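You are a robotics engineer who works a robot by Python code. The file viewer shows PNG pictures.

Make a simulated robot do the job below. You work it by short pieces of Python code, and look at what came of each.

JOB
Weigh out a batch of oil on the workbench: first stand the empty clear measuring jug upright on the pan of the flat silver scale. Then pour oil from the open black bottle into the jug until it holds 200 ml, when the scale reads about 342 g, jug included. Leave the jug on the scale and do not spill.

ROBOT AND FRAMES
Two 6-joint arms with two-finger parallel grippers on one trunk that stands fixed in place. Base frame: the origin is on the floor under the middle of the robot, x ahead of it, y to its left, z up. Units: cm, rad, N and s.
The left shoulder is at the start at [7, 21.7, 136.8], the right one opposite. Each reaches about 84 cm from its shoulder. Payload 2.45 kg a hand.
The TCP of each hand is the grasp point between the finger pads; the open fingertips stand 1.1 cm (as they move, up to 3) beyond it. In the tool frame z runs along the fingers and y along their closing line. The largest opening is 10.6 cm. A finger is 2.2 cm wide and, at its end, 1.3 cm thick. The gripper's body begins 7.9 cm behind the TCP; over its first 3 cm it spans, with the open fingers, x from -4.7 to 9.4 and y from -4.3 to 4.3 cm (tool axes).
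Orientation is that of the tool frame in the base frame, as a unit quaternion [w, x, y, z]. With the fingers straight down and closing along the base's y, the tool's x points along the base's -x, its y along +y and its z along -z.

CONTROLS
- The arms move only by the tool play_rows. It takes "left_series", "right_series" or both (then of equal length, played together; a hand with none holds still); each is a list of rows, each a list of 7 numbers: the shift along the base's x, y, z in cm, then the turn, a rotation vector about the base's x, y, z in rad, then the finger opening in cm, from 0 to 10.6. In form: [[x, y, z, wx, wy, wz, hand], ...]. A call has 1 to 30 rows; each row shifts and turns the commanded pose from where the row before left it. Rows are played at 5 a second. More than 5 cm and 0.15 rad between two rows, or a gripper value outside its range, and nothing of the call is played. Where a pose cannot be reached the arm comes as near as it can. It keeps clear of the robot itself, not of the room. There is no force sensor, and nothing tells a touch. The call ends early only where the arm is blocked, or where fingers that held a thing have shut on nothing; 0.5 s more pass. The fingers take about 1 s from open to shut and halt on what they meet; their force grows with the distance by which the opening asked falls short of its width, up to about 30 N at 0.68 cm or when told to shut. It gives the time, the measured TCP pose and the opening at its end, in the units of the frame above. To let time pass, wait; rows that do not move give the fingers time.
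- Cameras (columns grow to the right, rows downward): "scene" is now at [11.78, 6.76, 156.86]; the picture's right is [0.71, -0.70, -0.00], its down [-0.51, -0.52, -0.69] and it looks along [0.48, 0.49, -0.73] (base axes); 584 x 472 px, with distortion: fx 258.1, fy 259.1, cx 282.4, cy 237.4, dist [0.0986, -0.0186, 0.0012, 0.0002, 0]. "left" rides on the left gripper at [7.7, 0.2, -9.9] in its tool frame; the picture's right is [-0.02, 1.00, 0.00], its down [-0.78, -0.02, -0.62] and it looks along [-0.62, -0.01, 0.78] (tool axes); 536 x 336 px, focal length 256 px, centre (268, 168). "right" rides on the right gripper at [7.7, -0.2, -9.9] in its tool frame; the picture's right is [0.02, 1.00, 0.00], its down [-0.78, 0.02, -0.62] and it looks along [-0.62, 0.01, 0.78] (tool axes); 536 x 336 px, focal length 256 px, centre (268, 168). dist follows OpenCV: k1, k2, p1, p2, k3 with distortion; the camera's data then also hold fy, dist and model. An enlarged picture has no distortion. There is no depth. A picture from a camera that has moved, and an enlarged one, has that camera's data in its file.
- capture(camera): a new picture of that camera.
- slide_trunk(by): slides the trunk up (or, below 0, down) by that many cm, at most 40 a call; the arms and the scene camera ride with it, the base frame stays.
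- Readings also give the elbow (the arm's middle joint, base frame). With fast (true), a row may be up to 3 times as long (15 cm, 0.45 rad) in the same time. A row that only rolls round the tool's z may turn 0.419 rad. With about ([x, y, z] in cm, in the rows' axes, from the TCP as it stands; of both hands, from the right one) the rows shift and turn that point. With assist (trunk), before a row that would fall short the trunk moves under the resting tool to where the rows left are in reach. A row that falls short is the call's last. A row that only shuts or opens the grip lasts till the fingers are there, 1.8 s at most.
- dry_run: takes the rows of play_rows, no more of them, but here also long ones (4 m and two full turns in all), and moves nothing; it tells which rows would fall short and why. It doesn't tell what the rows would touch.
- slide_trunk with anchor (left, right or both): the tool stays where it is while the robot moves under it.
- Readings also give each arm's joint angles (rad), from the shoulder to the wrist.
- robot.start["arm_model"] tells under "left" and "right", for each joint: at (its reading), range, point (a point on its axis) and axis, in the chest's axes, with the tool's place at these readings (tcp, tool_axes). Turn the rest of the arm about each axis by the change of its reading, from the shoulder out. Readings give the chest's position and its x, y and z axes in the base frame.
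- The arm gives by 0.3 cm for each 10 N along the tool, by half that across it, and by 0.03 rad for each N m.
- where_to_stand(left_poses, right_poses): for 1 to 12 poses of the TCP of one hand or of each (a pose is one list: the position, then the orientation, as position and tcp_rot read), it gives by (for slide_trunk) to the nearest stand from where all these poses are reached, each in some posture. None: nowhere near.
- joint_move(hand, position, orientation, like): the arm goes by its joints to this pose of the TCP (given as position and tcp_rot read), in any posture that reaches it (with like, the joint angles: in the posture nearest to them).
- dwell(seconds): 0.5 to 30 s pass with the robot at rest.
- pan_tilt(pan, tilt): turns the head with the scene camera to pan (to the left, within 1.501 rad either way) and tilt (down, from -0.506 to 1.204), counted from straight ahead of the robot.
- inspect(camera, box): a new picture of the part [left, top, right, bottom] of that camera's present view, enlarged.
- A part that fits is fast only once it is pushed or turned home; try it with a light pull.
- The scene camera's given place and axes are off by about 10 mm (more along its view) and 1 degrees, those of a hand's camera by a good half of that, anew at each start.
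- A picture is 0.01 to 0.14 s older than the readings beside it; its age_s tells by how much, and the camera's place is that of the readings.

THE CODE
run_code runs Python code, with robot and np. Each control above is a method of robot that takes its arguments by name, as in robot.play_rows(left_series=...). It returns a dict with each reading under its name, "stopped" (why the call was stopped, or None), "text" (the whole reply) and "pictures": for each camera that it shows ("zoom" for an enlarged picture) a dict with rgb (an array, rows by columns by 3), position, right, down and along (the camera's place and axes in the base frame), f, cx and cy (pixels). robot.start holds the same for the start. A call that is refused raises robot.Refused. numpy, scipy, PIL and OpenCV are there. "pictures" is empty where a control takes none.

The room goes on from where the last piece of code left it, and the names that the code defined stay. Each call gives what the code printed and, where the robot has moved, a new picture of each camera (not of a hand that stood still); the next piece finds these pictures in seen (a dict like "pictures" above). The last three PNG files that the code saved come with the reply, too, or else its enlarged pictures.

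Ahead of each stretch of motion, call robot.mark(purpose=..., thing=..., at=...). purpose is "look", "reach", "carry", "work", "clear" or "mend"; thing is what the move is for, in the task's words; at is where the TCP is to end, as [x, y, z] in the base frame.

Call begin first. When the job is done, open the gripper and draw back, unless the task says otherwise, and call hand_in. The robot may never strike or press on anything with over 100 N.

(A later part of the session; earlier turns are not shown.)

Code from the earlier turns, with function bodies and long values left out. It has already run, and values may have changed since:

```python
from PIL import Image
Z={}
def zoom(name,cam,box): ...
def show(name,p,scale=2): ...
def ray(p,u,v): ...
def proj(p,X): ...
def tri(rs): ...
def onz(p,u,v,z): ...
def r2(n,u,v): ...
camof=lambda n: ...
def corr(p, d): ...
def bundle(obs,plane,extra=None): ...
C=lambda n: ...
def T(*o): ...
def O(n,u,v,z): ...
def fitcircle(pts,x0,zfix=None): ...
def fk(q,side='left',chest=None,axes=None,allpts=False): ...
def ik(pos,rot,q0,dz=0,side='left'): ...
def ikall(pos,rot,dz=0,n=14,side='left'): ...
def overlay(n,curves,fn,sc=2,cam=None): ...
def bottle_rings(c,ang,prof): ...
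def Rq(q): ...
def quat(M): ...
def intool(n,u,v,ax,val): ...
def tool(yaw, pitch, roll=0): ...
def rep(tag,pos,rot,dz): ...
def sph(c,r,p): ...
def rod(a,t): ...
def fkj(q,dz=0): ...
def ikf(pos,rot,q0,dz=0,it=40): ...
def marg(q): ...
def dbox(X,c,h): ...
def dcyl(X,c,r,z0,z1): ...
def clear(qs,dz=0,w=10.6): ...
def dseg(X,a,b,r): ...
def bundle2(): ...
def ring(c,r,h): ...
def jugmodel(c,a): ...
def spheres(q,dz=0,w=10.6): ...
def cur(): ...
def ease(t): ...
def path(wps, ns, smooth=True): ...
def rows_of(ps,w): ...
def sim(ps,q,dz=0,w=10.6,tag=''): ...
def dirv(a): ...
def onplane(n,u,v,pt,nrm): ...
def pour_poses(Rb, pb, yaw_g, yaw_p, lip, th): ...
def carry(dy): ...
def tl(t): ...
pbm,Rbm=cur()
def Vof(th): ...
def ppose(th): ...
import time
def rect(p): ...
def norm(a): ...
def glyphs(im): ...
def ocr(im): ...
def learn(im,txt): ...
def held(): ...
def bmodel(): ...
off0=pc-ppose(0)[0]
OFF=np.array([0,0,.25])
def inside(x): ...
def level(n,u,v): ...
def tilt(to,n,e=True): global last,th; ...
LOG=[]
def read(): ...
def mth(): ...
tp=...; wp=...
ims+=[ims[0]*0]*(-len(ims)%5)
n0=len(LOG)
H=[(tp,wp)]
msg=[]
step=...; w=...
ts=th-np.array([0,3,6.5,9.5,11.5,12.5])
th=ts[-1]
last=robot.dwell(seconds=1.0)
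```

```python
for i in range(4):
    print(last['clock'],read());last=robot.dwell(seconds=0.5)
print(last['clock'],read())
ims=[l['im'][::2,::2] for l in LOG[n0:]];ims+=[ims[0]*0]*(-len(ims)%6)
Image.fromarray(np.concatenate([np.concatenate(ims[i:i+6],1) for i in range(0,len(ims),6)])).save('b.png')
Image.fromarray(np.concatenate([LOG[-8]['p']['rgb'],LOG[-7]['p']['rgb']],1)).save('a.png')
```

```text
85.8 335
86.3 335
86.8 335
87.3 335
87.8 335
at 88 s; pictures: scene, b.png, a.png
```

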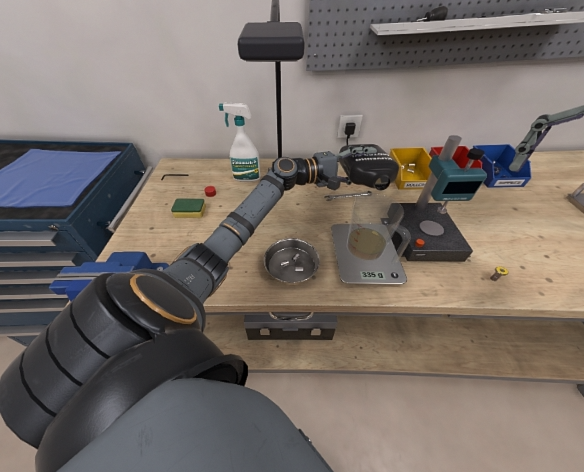

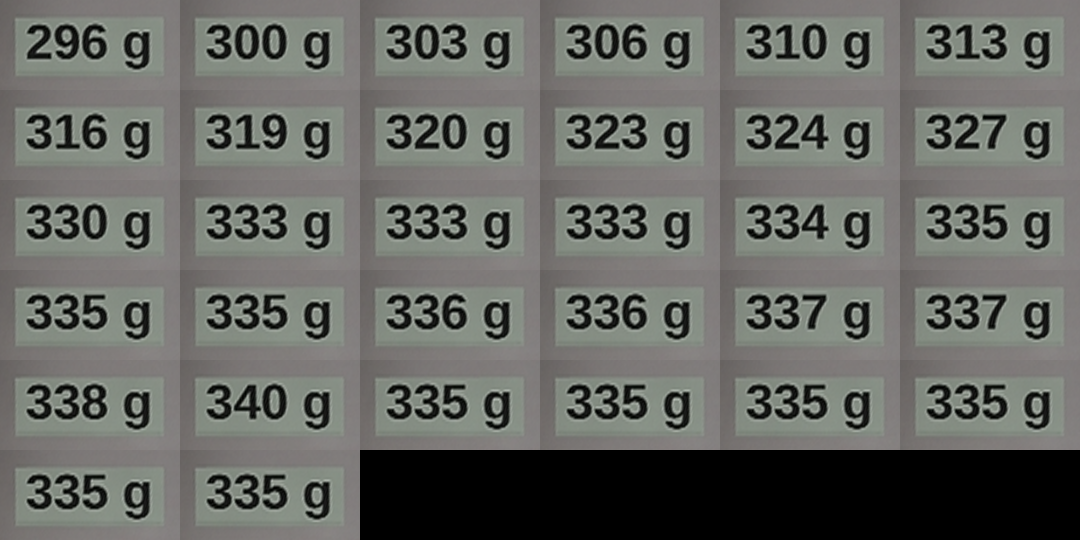

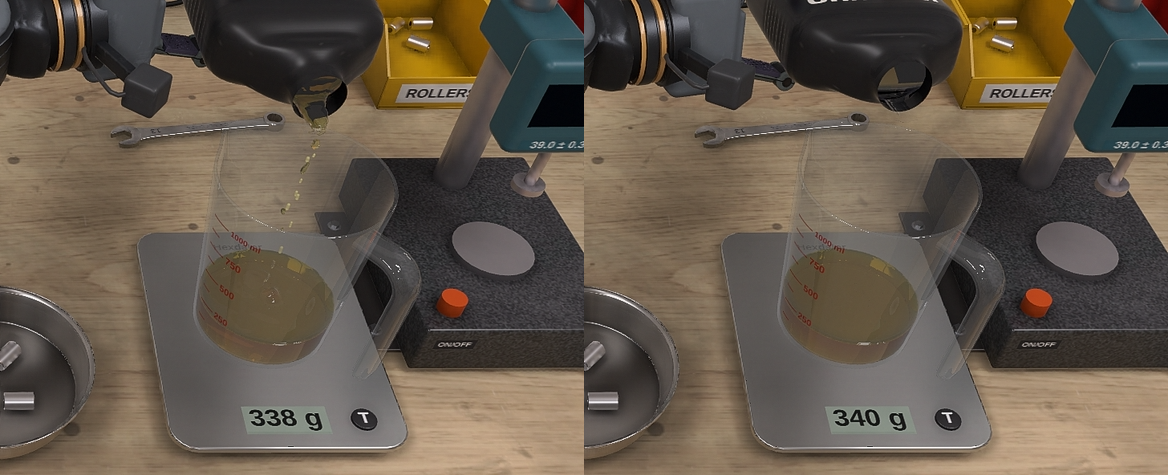

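```python
robot.mark(purpose='work',thing='pour oil from the black bottle into the jug',at=ppose(91.6)[0].tolist())
n0=len(LOG);msg=[]
ts=th+(91.6-th)*np.array([0,.1,.28,.48,.66,.8,.89,.95,.985,1])
last=robot.play_rows(left_series=rows_of([ppose(t)[:2] for t in ts],0.0));th=ts[-1];t0=last['clock'];m0=mth()
since=0
for j in range(45):
    w=read();msg.append(w)
    if w is None: break
    if w>335: since+=1
    if w>=345 or (w>=340 and since>=13): break
    time.sleep(0.05)
ts=th-np.array([0,3,5.5,7])
last=robot.play_rows(left_series=rows_of([ppose(t)[:2] for t in ts],0.0));th=ts[-1]
print(t0,m0,msg);print(last['clock'],read())
for i in range(3):
    last=robot.dwell(seconds=0.7);print(last['clock'],read())
show('a',LOG[-1]['p'])
```

```text
90.1 (np.float64(91.24799388694893), array([ 0.87,  0.95, 18.35])) [335, 335, 336, 336, 336, 337, 337, 337, 338, 338, 338, 338, 339, 339, 339, 340]
93.9 341
94.8 341
95.7 341
96.4 341
at 96 s; pictures: scene, left, a.png
```

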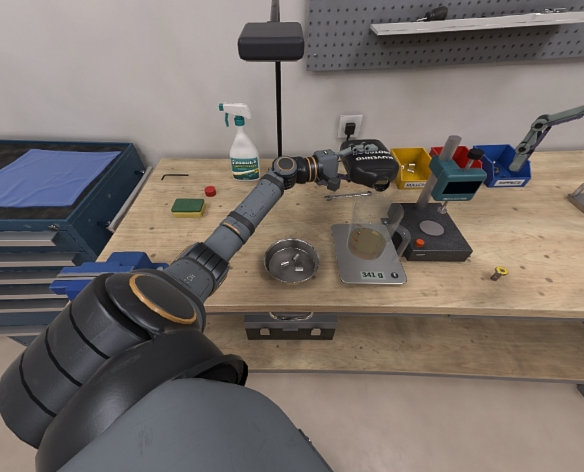

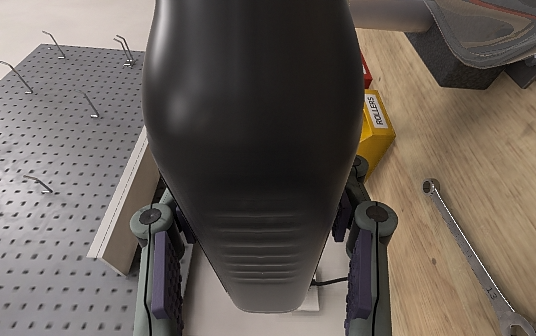

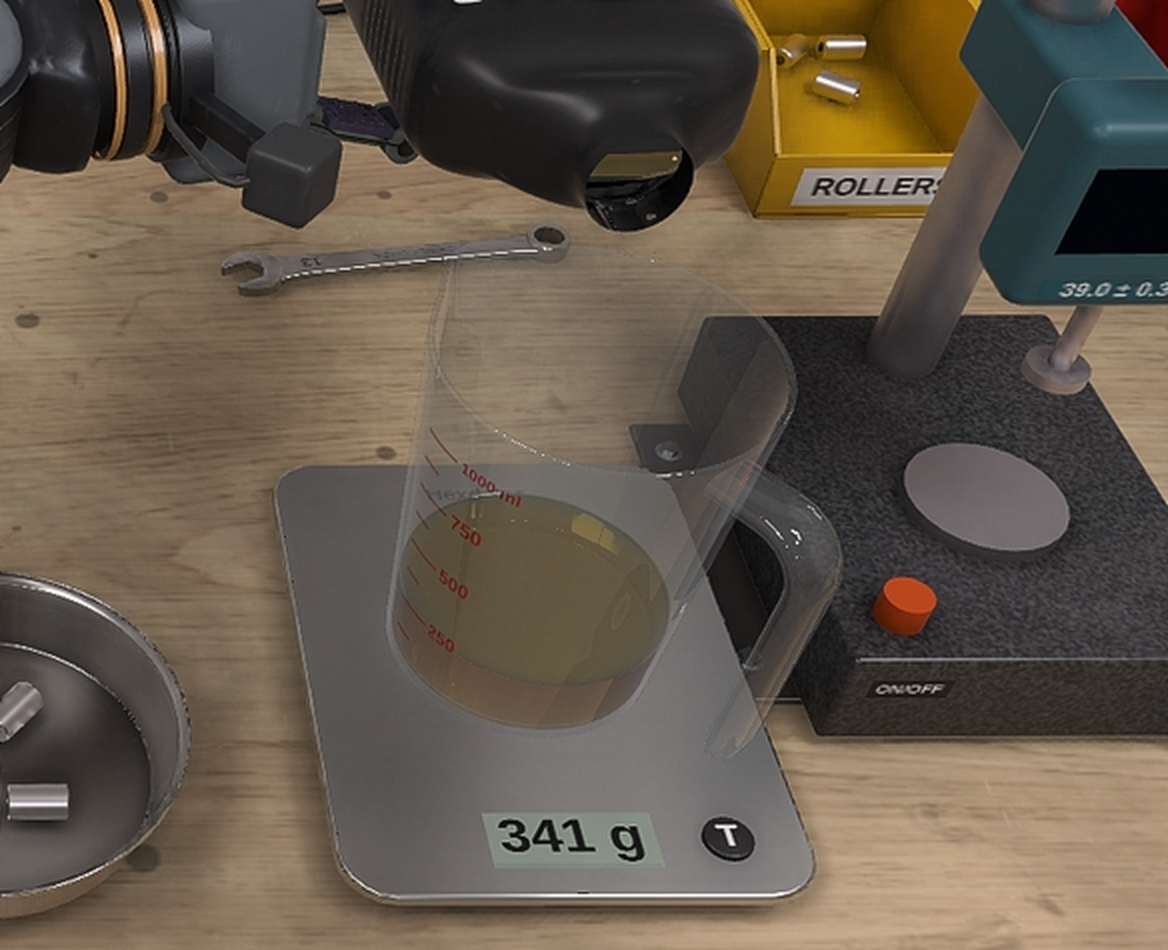

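```python
u=np.arange(25)/24;ths=th*(1-(0.25*u+0.75*ease(u)))
ps=[(ppose(t)[0]+off0*(1-min(1,t/30))+OFF*min(1,t/30),ppose(t)[1]) for t in ths]
rows=rows_of(ps,0.0)
t=robot.dry_run(left_series=rows)['text'];print(t)
if 'every row' in t:
    robot.mark(purpose='carry',thing='black bottle of oil',at=pbm.tolist())
    last=robot.play_rows(left_series=rows);th=0.;print(last['text'],held(),read())
    zoom('s_k','scene',[300,90,430,290]);overlay('s_k',bmodel(),'a')
```

```text
every row is in reach
clock: 102.0
left_position: [74.33, 39.55, 108.6]
left_tcp_rot: [0.229, 0.725, -0.283, 0.585]
left_gripper_width: 5.69
left_joint angles: [1.056, 0.56, 0.0, 0.431, 1.618, -1.253, 1.621]
left_elbow: [30.3, 37.53, 116.46]
right_position: [60.79, 2.03, 126.24]
right_tcp_rot: [-0.003, 0.0, 1.0, -0.001]
right_gripper_width: 10.59
right_joint angles: [1.93, -0.387, 0.0, 0.042, 0.143, -1.946, 0.417]
right_elbow: [31.72, -10.53, 139.02]
left joints allow a turn about the tool's z of: [4.538, -1.571]
trunk travel left (down, up): [-74.0, 20.0]
chest position: [0.66, 0.09, 126.65]
chest axes: [[1.0, 0.0, -0.0046], [0.0, 1.0, -0.002], [0.0046, 0.002, 1.0]]
head pan, tilt: [0.792, 0.81] (array([75.03, 38.56, 99.82]), array([[ 0.73,  0.68,  0.01],
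       [-0.68,  0.73, -0.  ],
       [-0.01, -0.  ,  1.  ]])) 341
s_k (475, 584, 3) 628.3 96.9 347.9
at 102 s; pictures: scene, left, a.png
```

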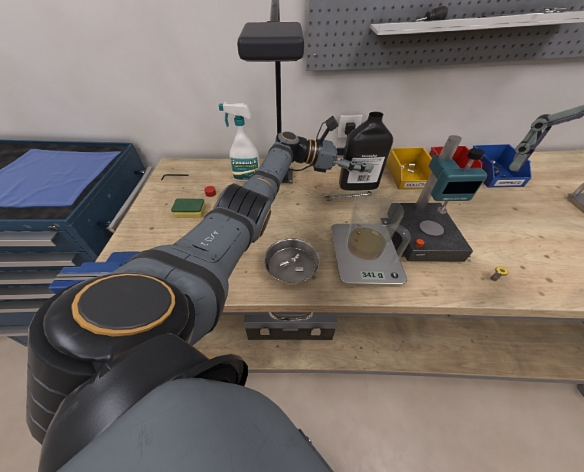

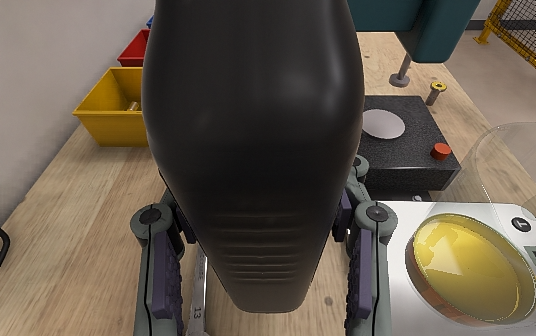

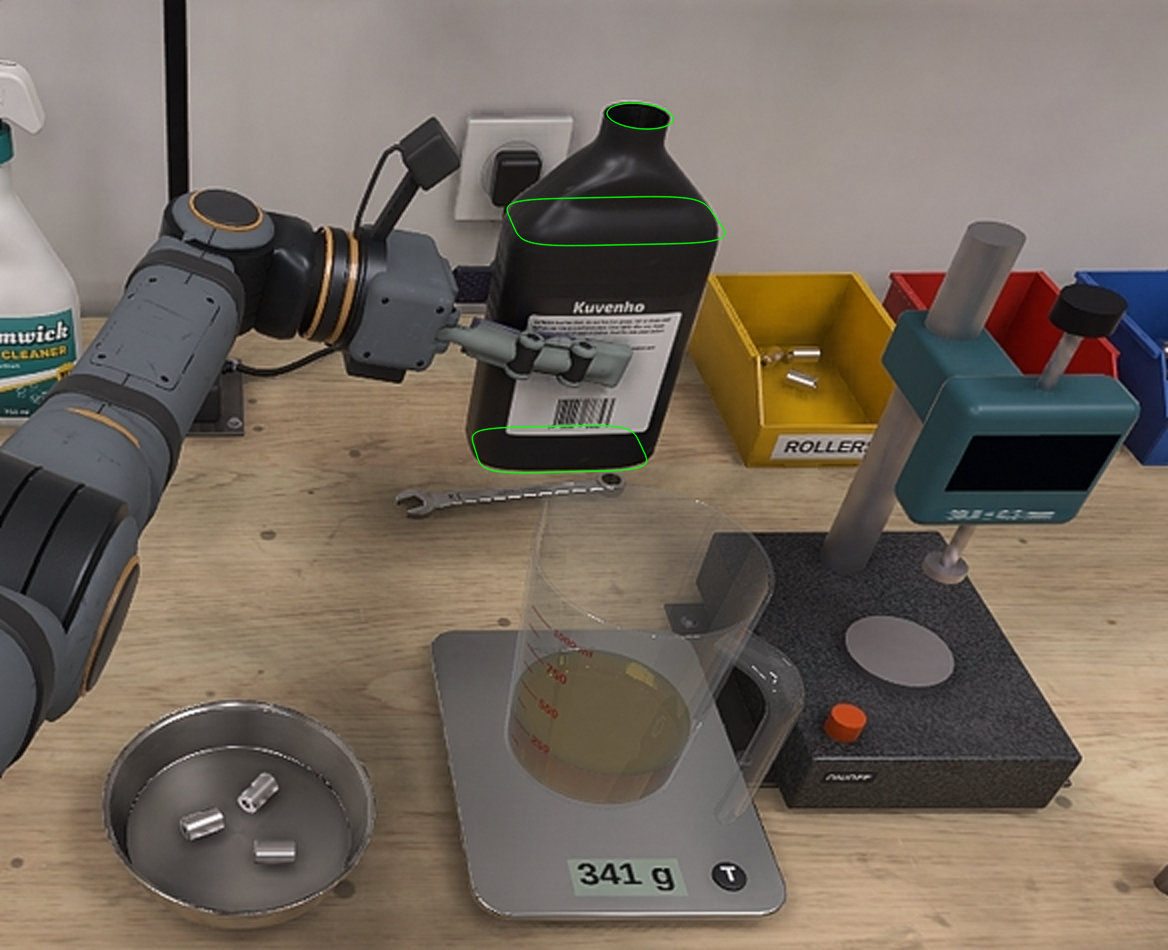

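```python
robot.mark(purpose='carry',thing='black bottle of oil',at=pbm.tolist())
last=robot.slide_trunk(by=-9.2);print(last['left_position'],last['stopped'])
d=pbm+[0,0,-0.15]-cur()[0]
last=robot.play_rows(left_series=[[float(x) for x in [d[0]*a,d[1]*a,d[2]*b,0,0,0,0]] for a,b in [(.6,.35),(.4,.3),(0,.2),(0,.15)]])
print(last['left_position'],last['left_tcp_rot'],last['stopped'],pbm,last['chest axes'])
zoom('s_n','scene',[310,100,420,200])
Image.fromarray(np.concatenate([Z['s_i']['rgb'],Z['s_n']['rgb']],1)).save('a.png')
```

```text
[74.19, 39.54, 99.37] None
[74.06, 39.1, 98.77] [0.23, 0.725, -0.284, 0.584] None [73.97 39.29 98.77] [[1.0, 0.0, -0.0045], [0.0, 1.0, -0.002], [0.0045, 0.002, 1.0]]
s_n (475, 584, 3) 1260.4 -101.0 652.5
at 106 s; pictures: scene, right, left, a.png
```

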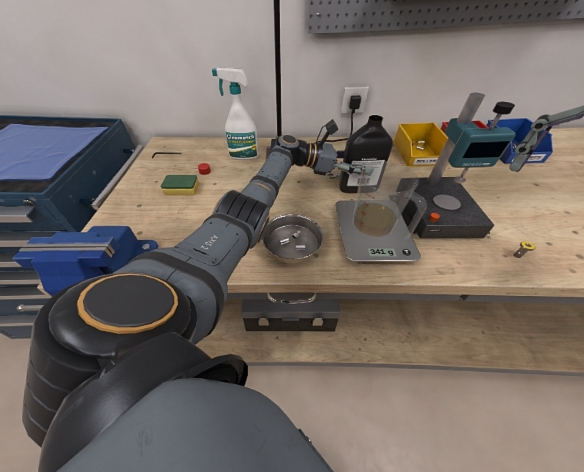

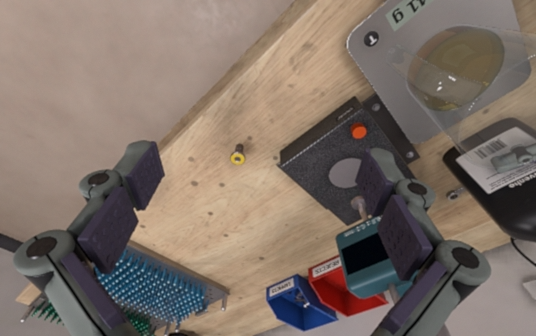

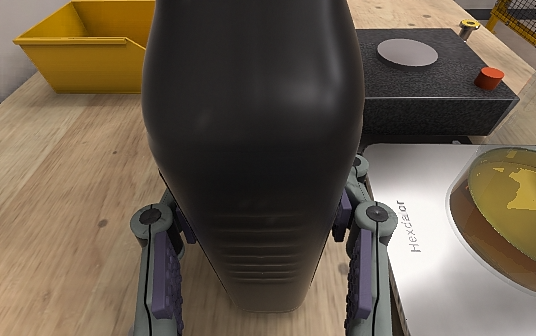

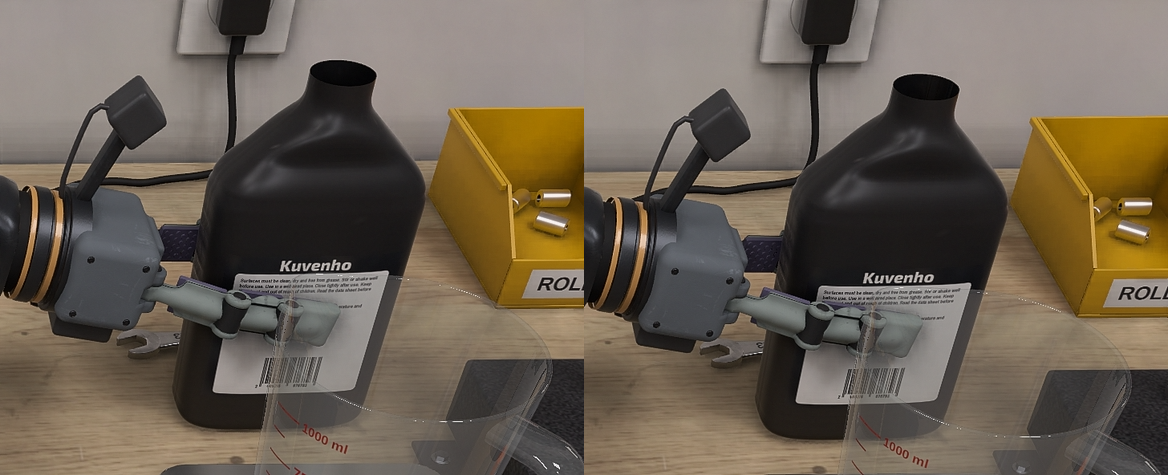

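```python
pc,rc=cur()
e1=pc-8*dirv(-42.5)+[0,0,2];e2=pc-14*dirv(-40)+[0,0,9]
ps=path([(pc,rc),(e1,rc),(e2,rc)],[7,6])
sim(ps,last['left_joint angles'],-19.2,10.6,'out')
rows=[[0,0,0,0,0,0,w] for w in (6.3,7.8,9.2)]+rows_of(ps,10.6)
t=robot.dry_run(left_series=rows)['text'];print(t)
if 'every row' in t:
    robot.mark(purpose='clear',thing='black bottle of oil',at=e2.tolist())
    last=robot.play_rows(left_series=rows);print(last['left_position'],last['left_gripper_width'],last['stopped'])
    show('a',zoom('s_z','scene',[300,100,460,275]))
    show('b',zoom('l_z','left',[0,0,536,336]))
    show('c',zoom('r_z','right',[320,0,536,170]))
```

```text
out end [ 0.71  0.93  0.    0.95  1.95 -1.33  1.91] err 0.0 marg 0.27 maxstep 0.06 min|q6| 1.26 minq4 0.31
     {'lamp': 16.6, 'bench': 5.9, 'bowl': 6.5, 'jug': 4.6, 'bottle': 0.7, 'spray': 12.6, 'lpost': 11.3, 'gauge': 13.2, 'neck': 15.6, 'handle': 16.5, 'rhand': 37.6, 'vise': 2.4}
every row is in reach
[63.26, 48.17, 107.68] 10.6 None
s_z (475, 584, 3) 716.7 31.3 371.2
l_z (336, 536, 3) 255.7 268.0 168.0
r_z (336, 536, 3) 505.3 6.3 332.0
at 111 s; pictures: scene, left, a.png, b.png, c.png
```

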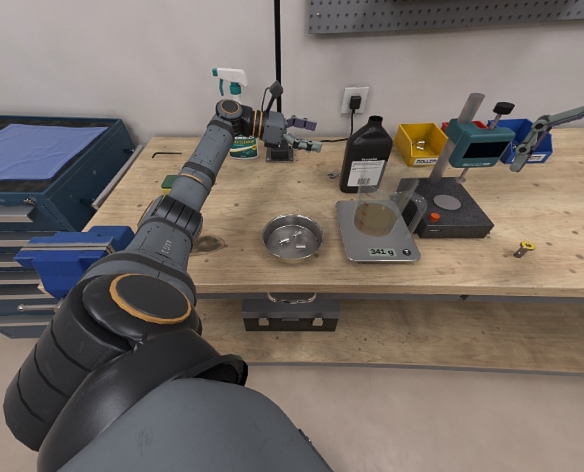

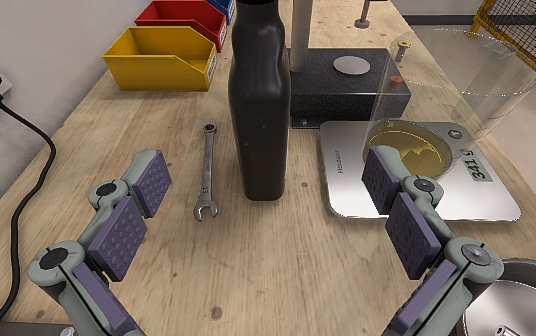

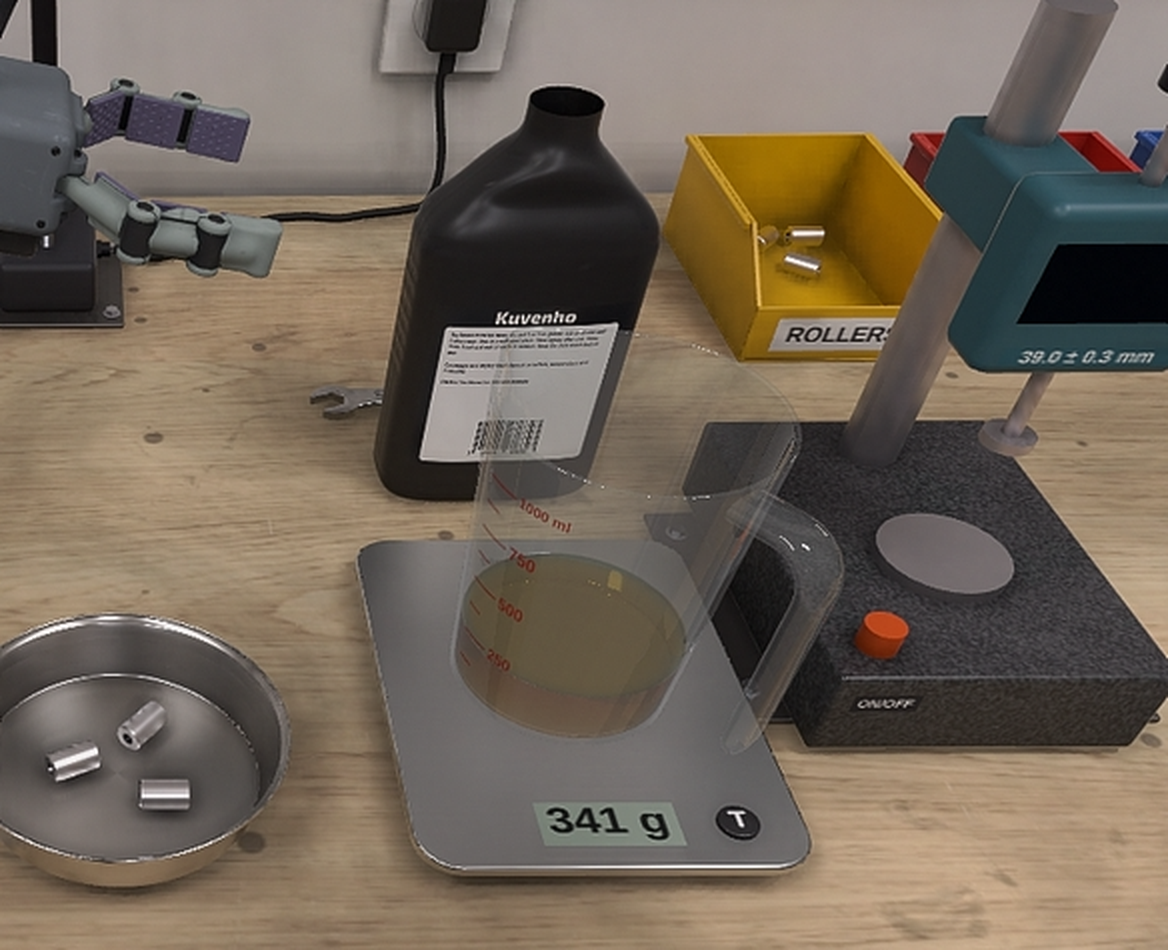

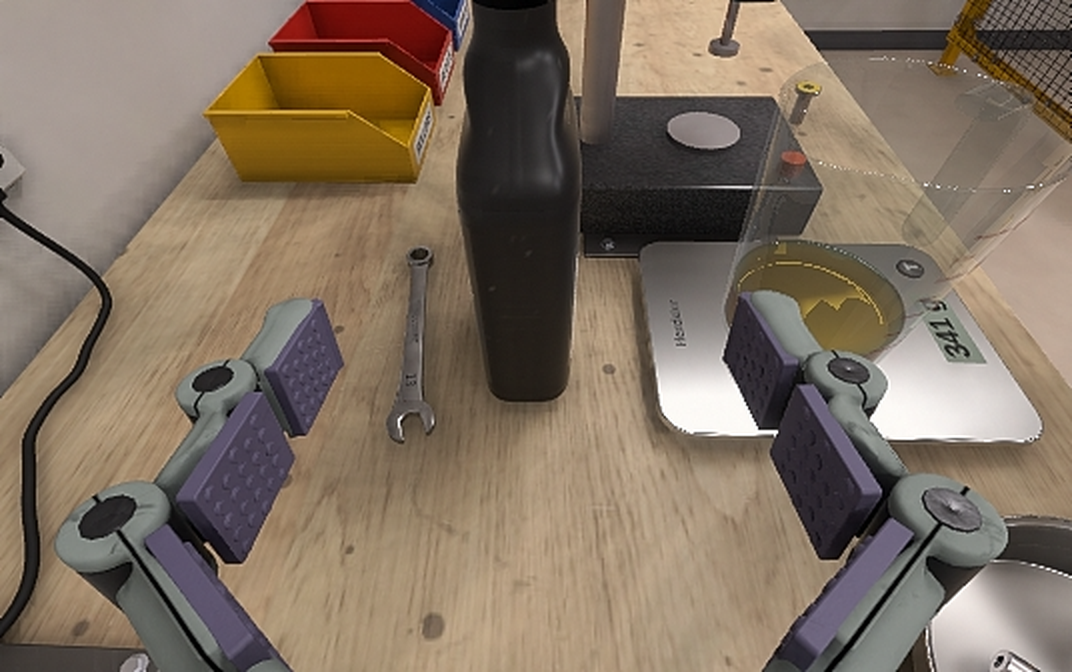

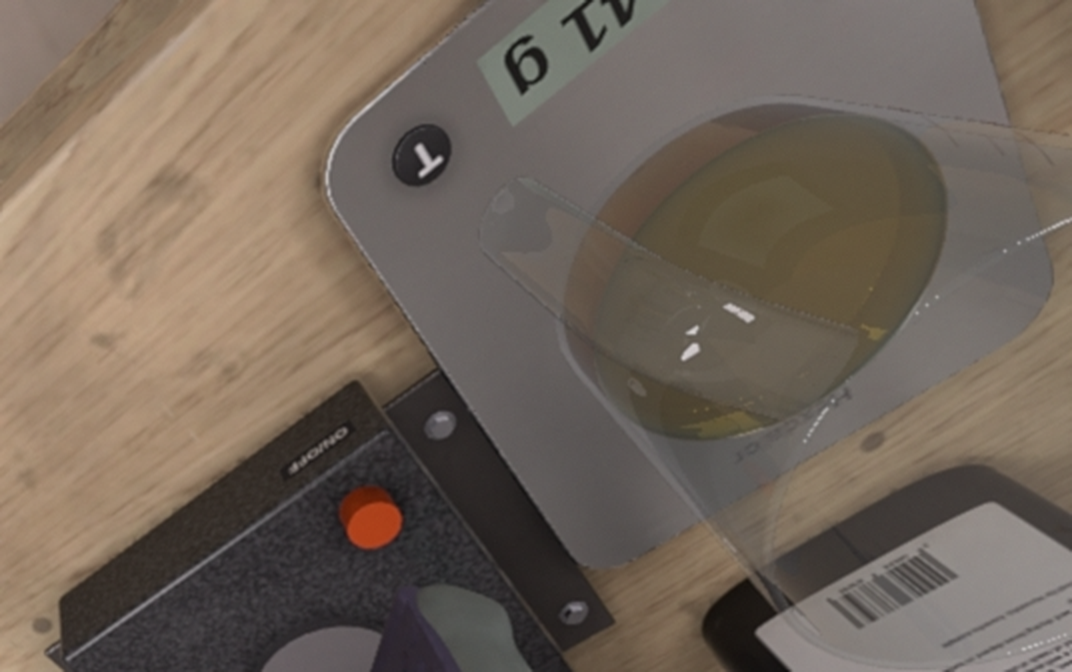

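Request:
hand_in()

```text
Handed in.
```

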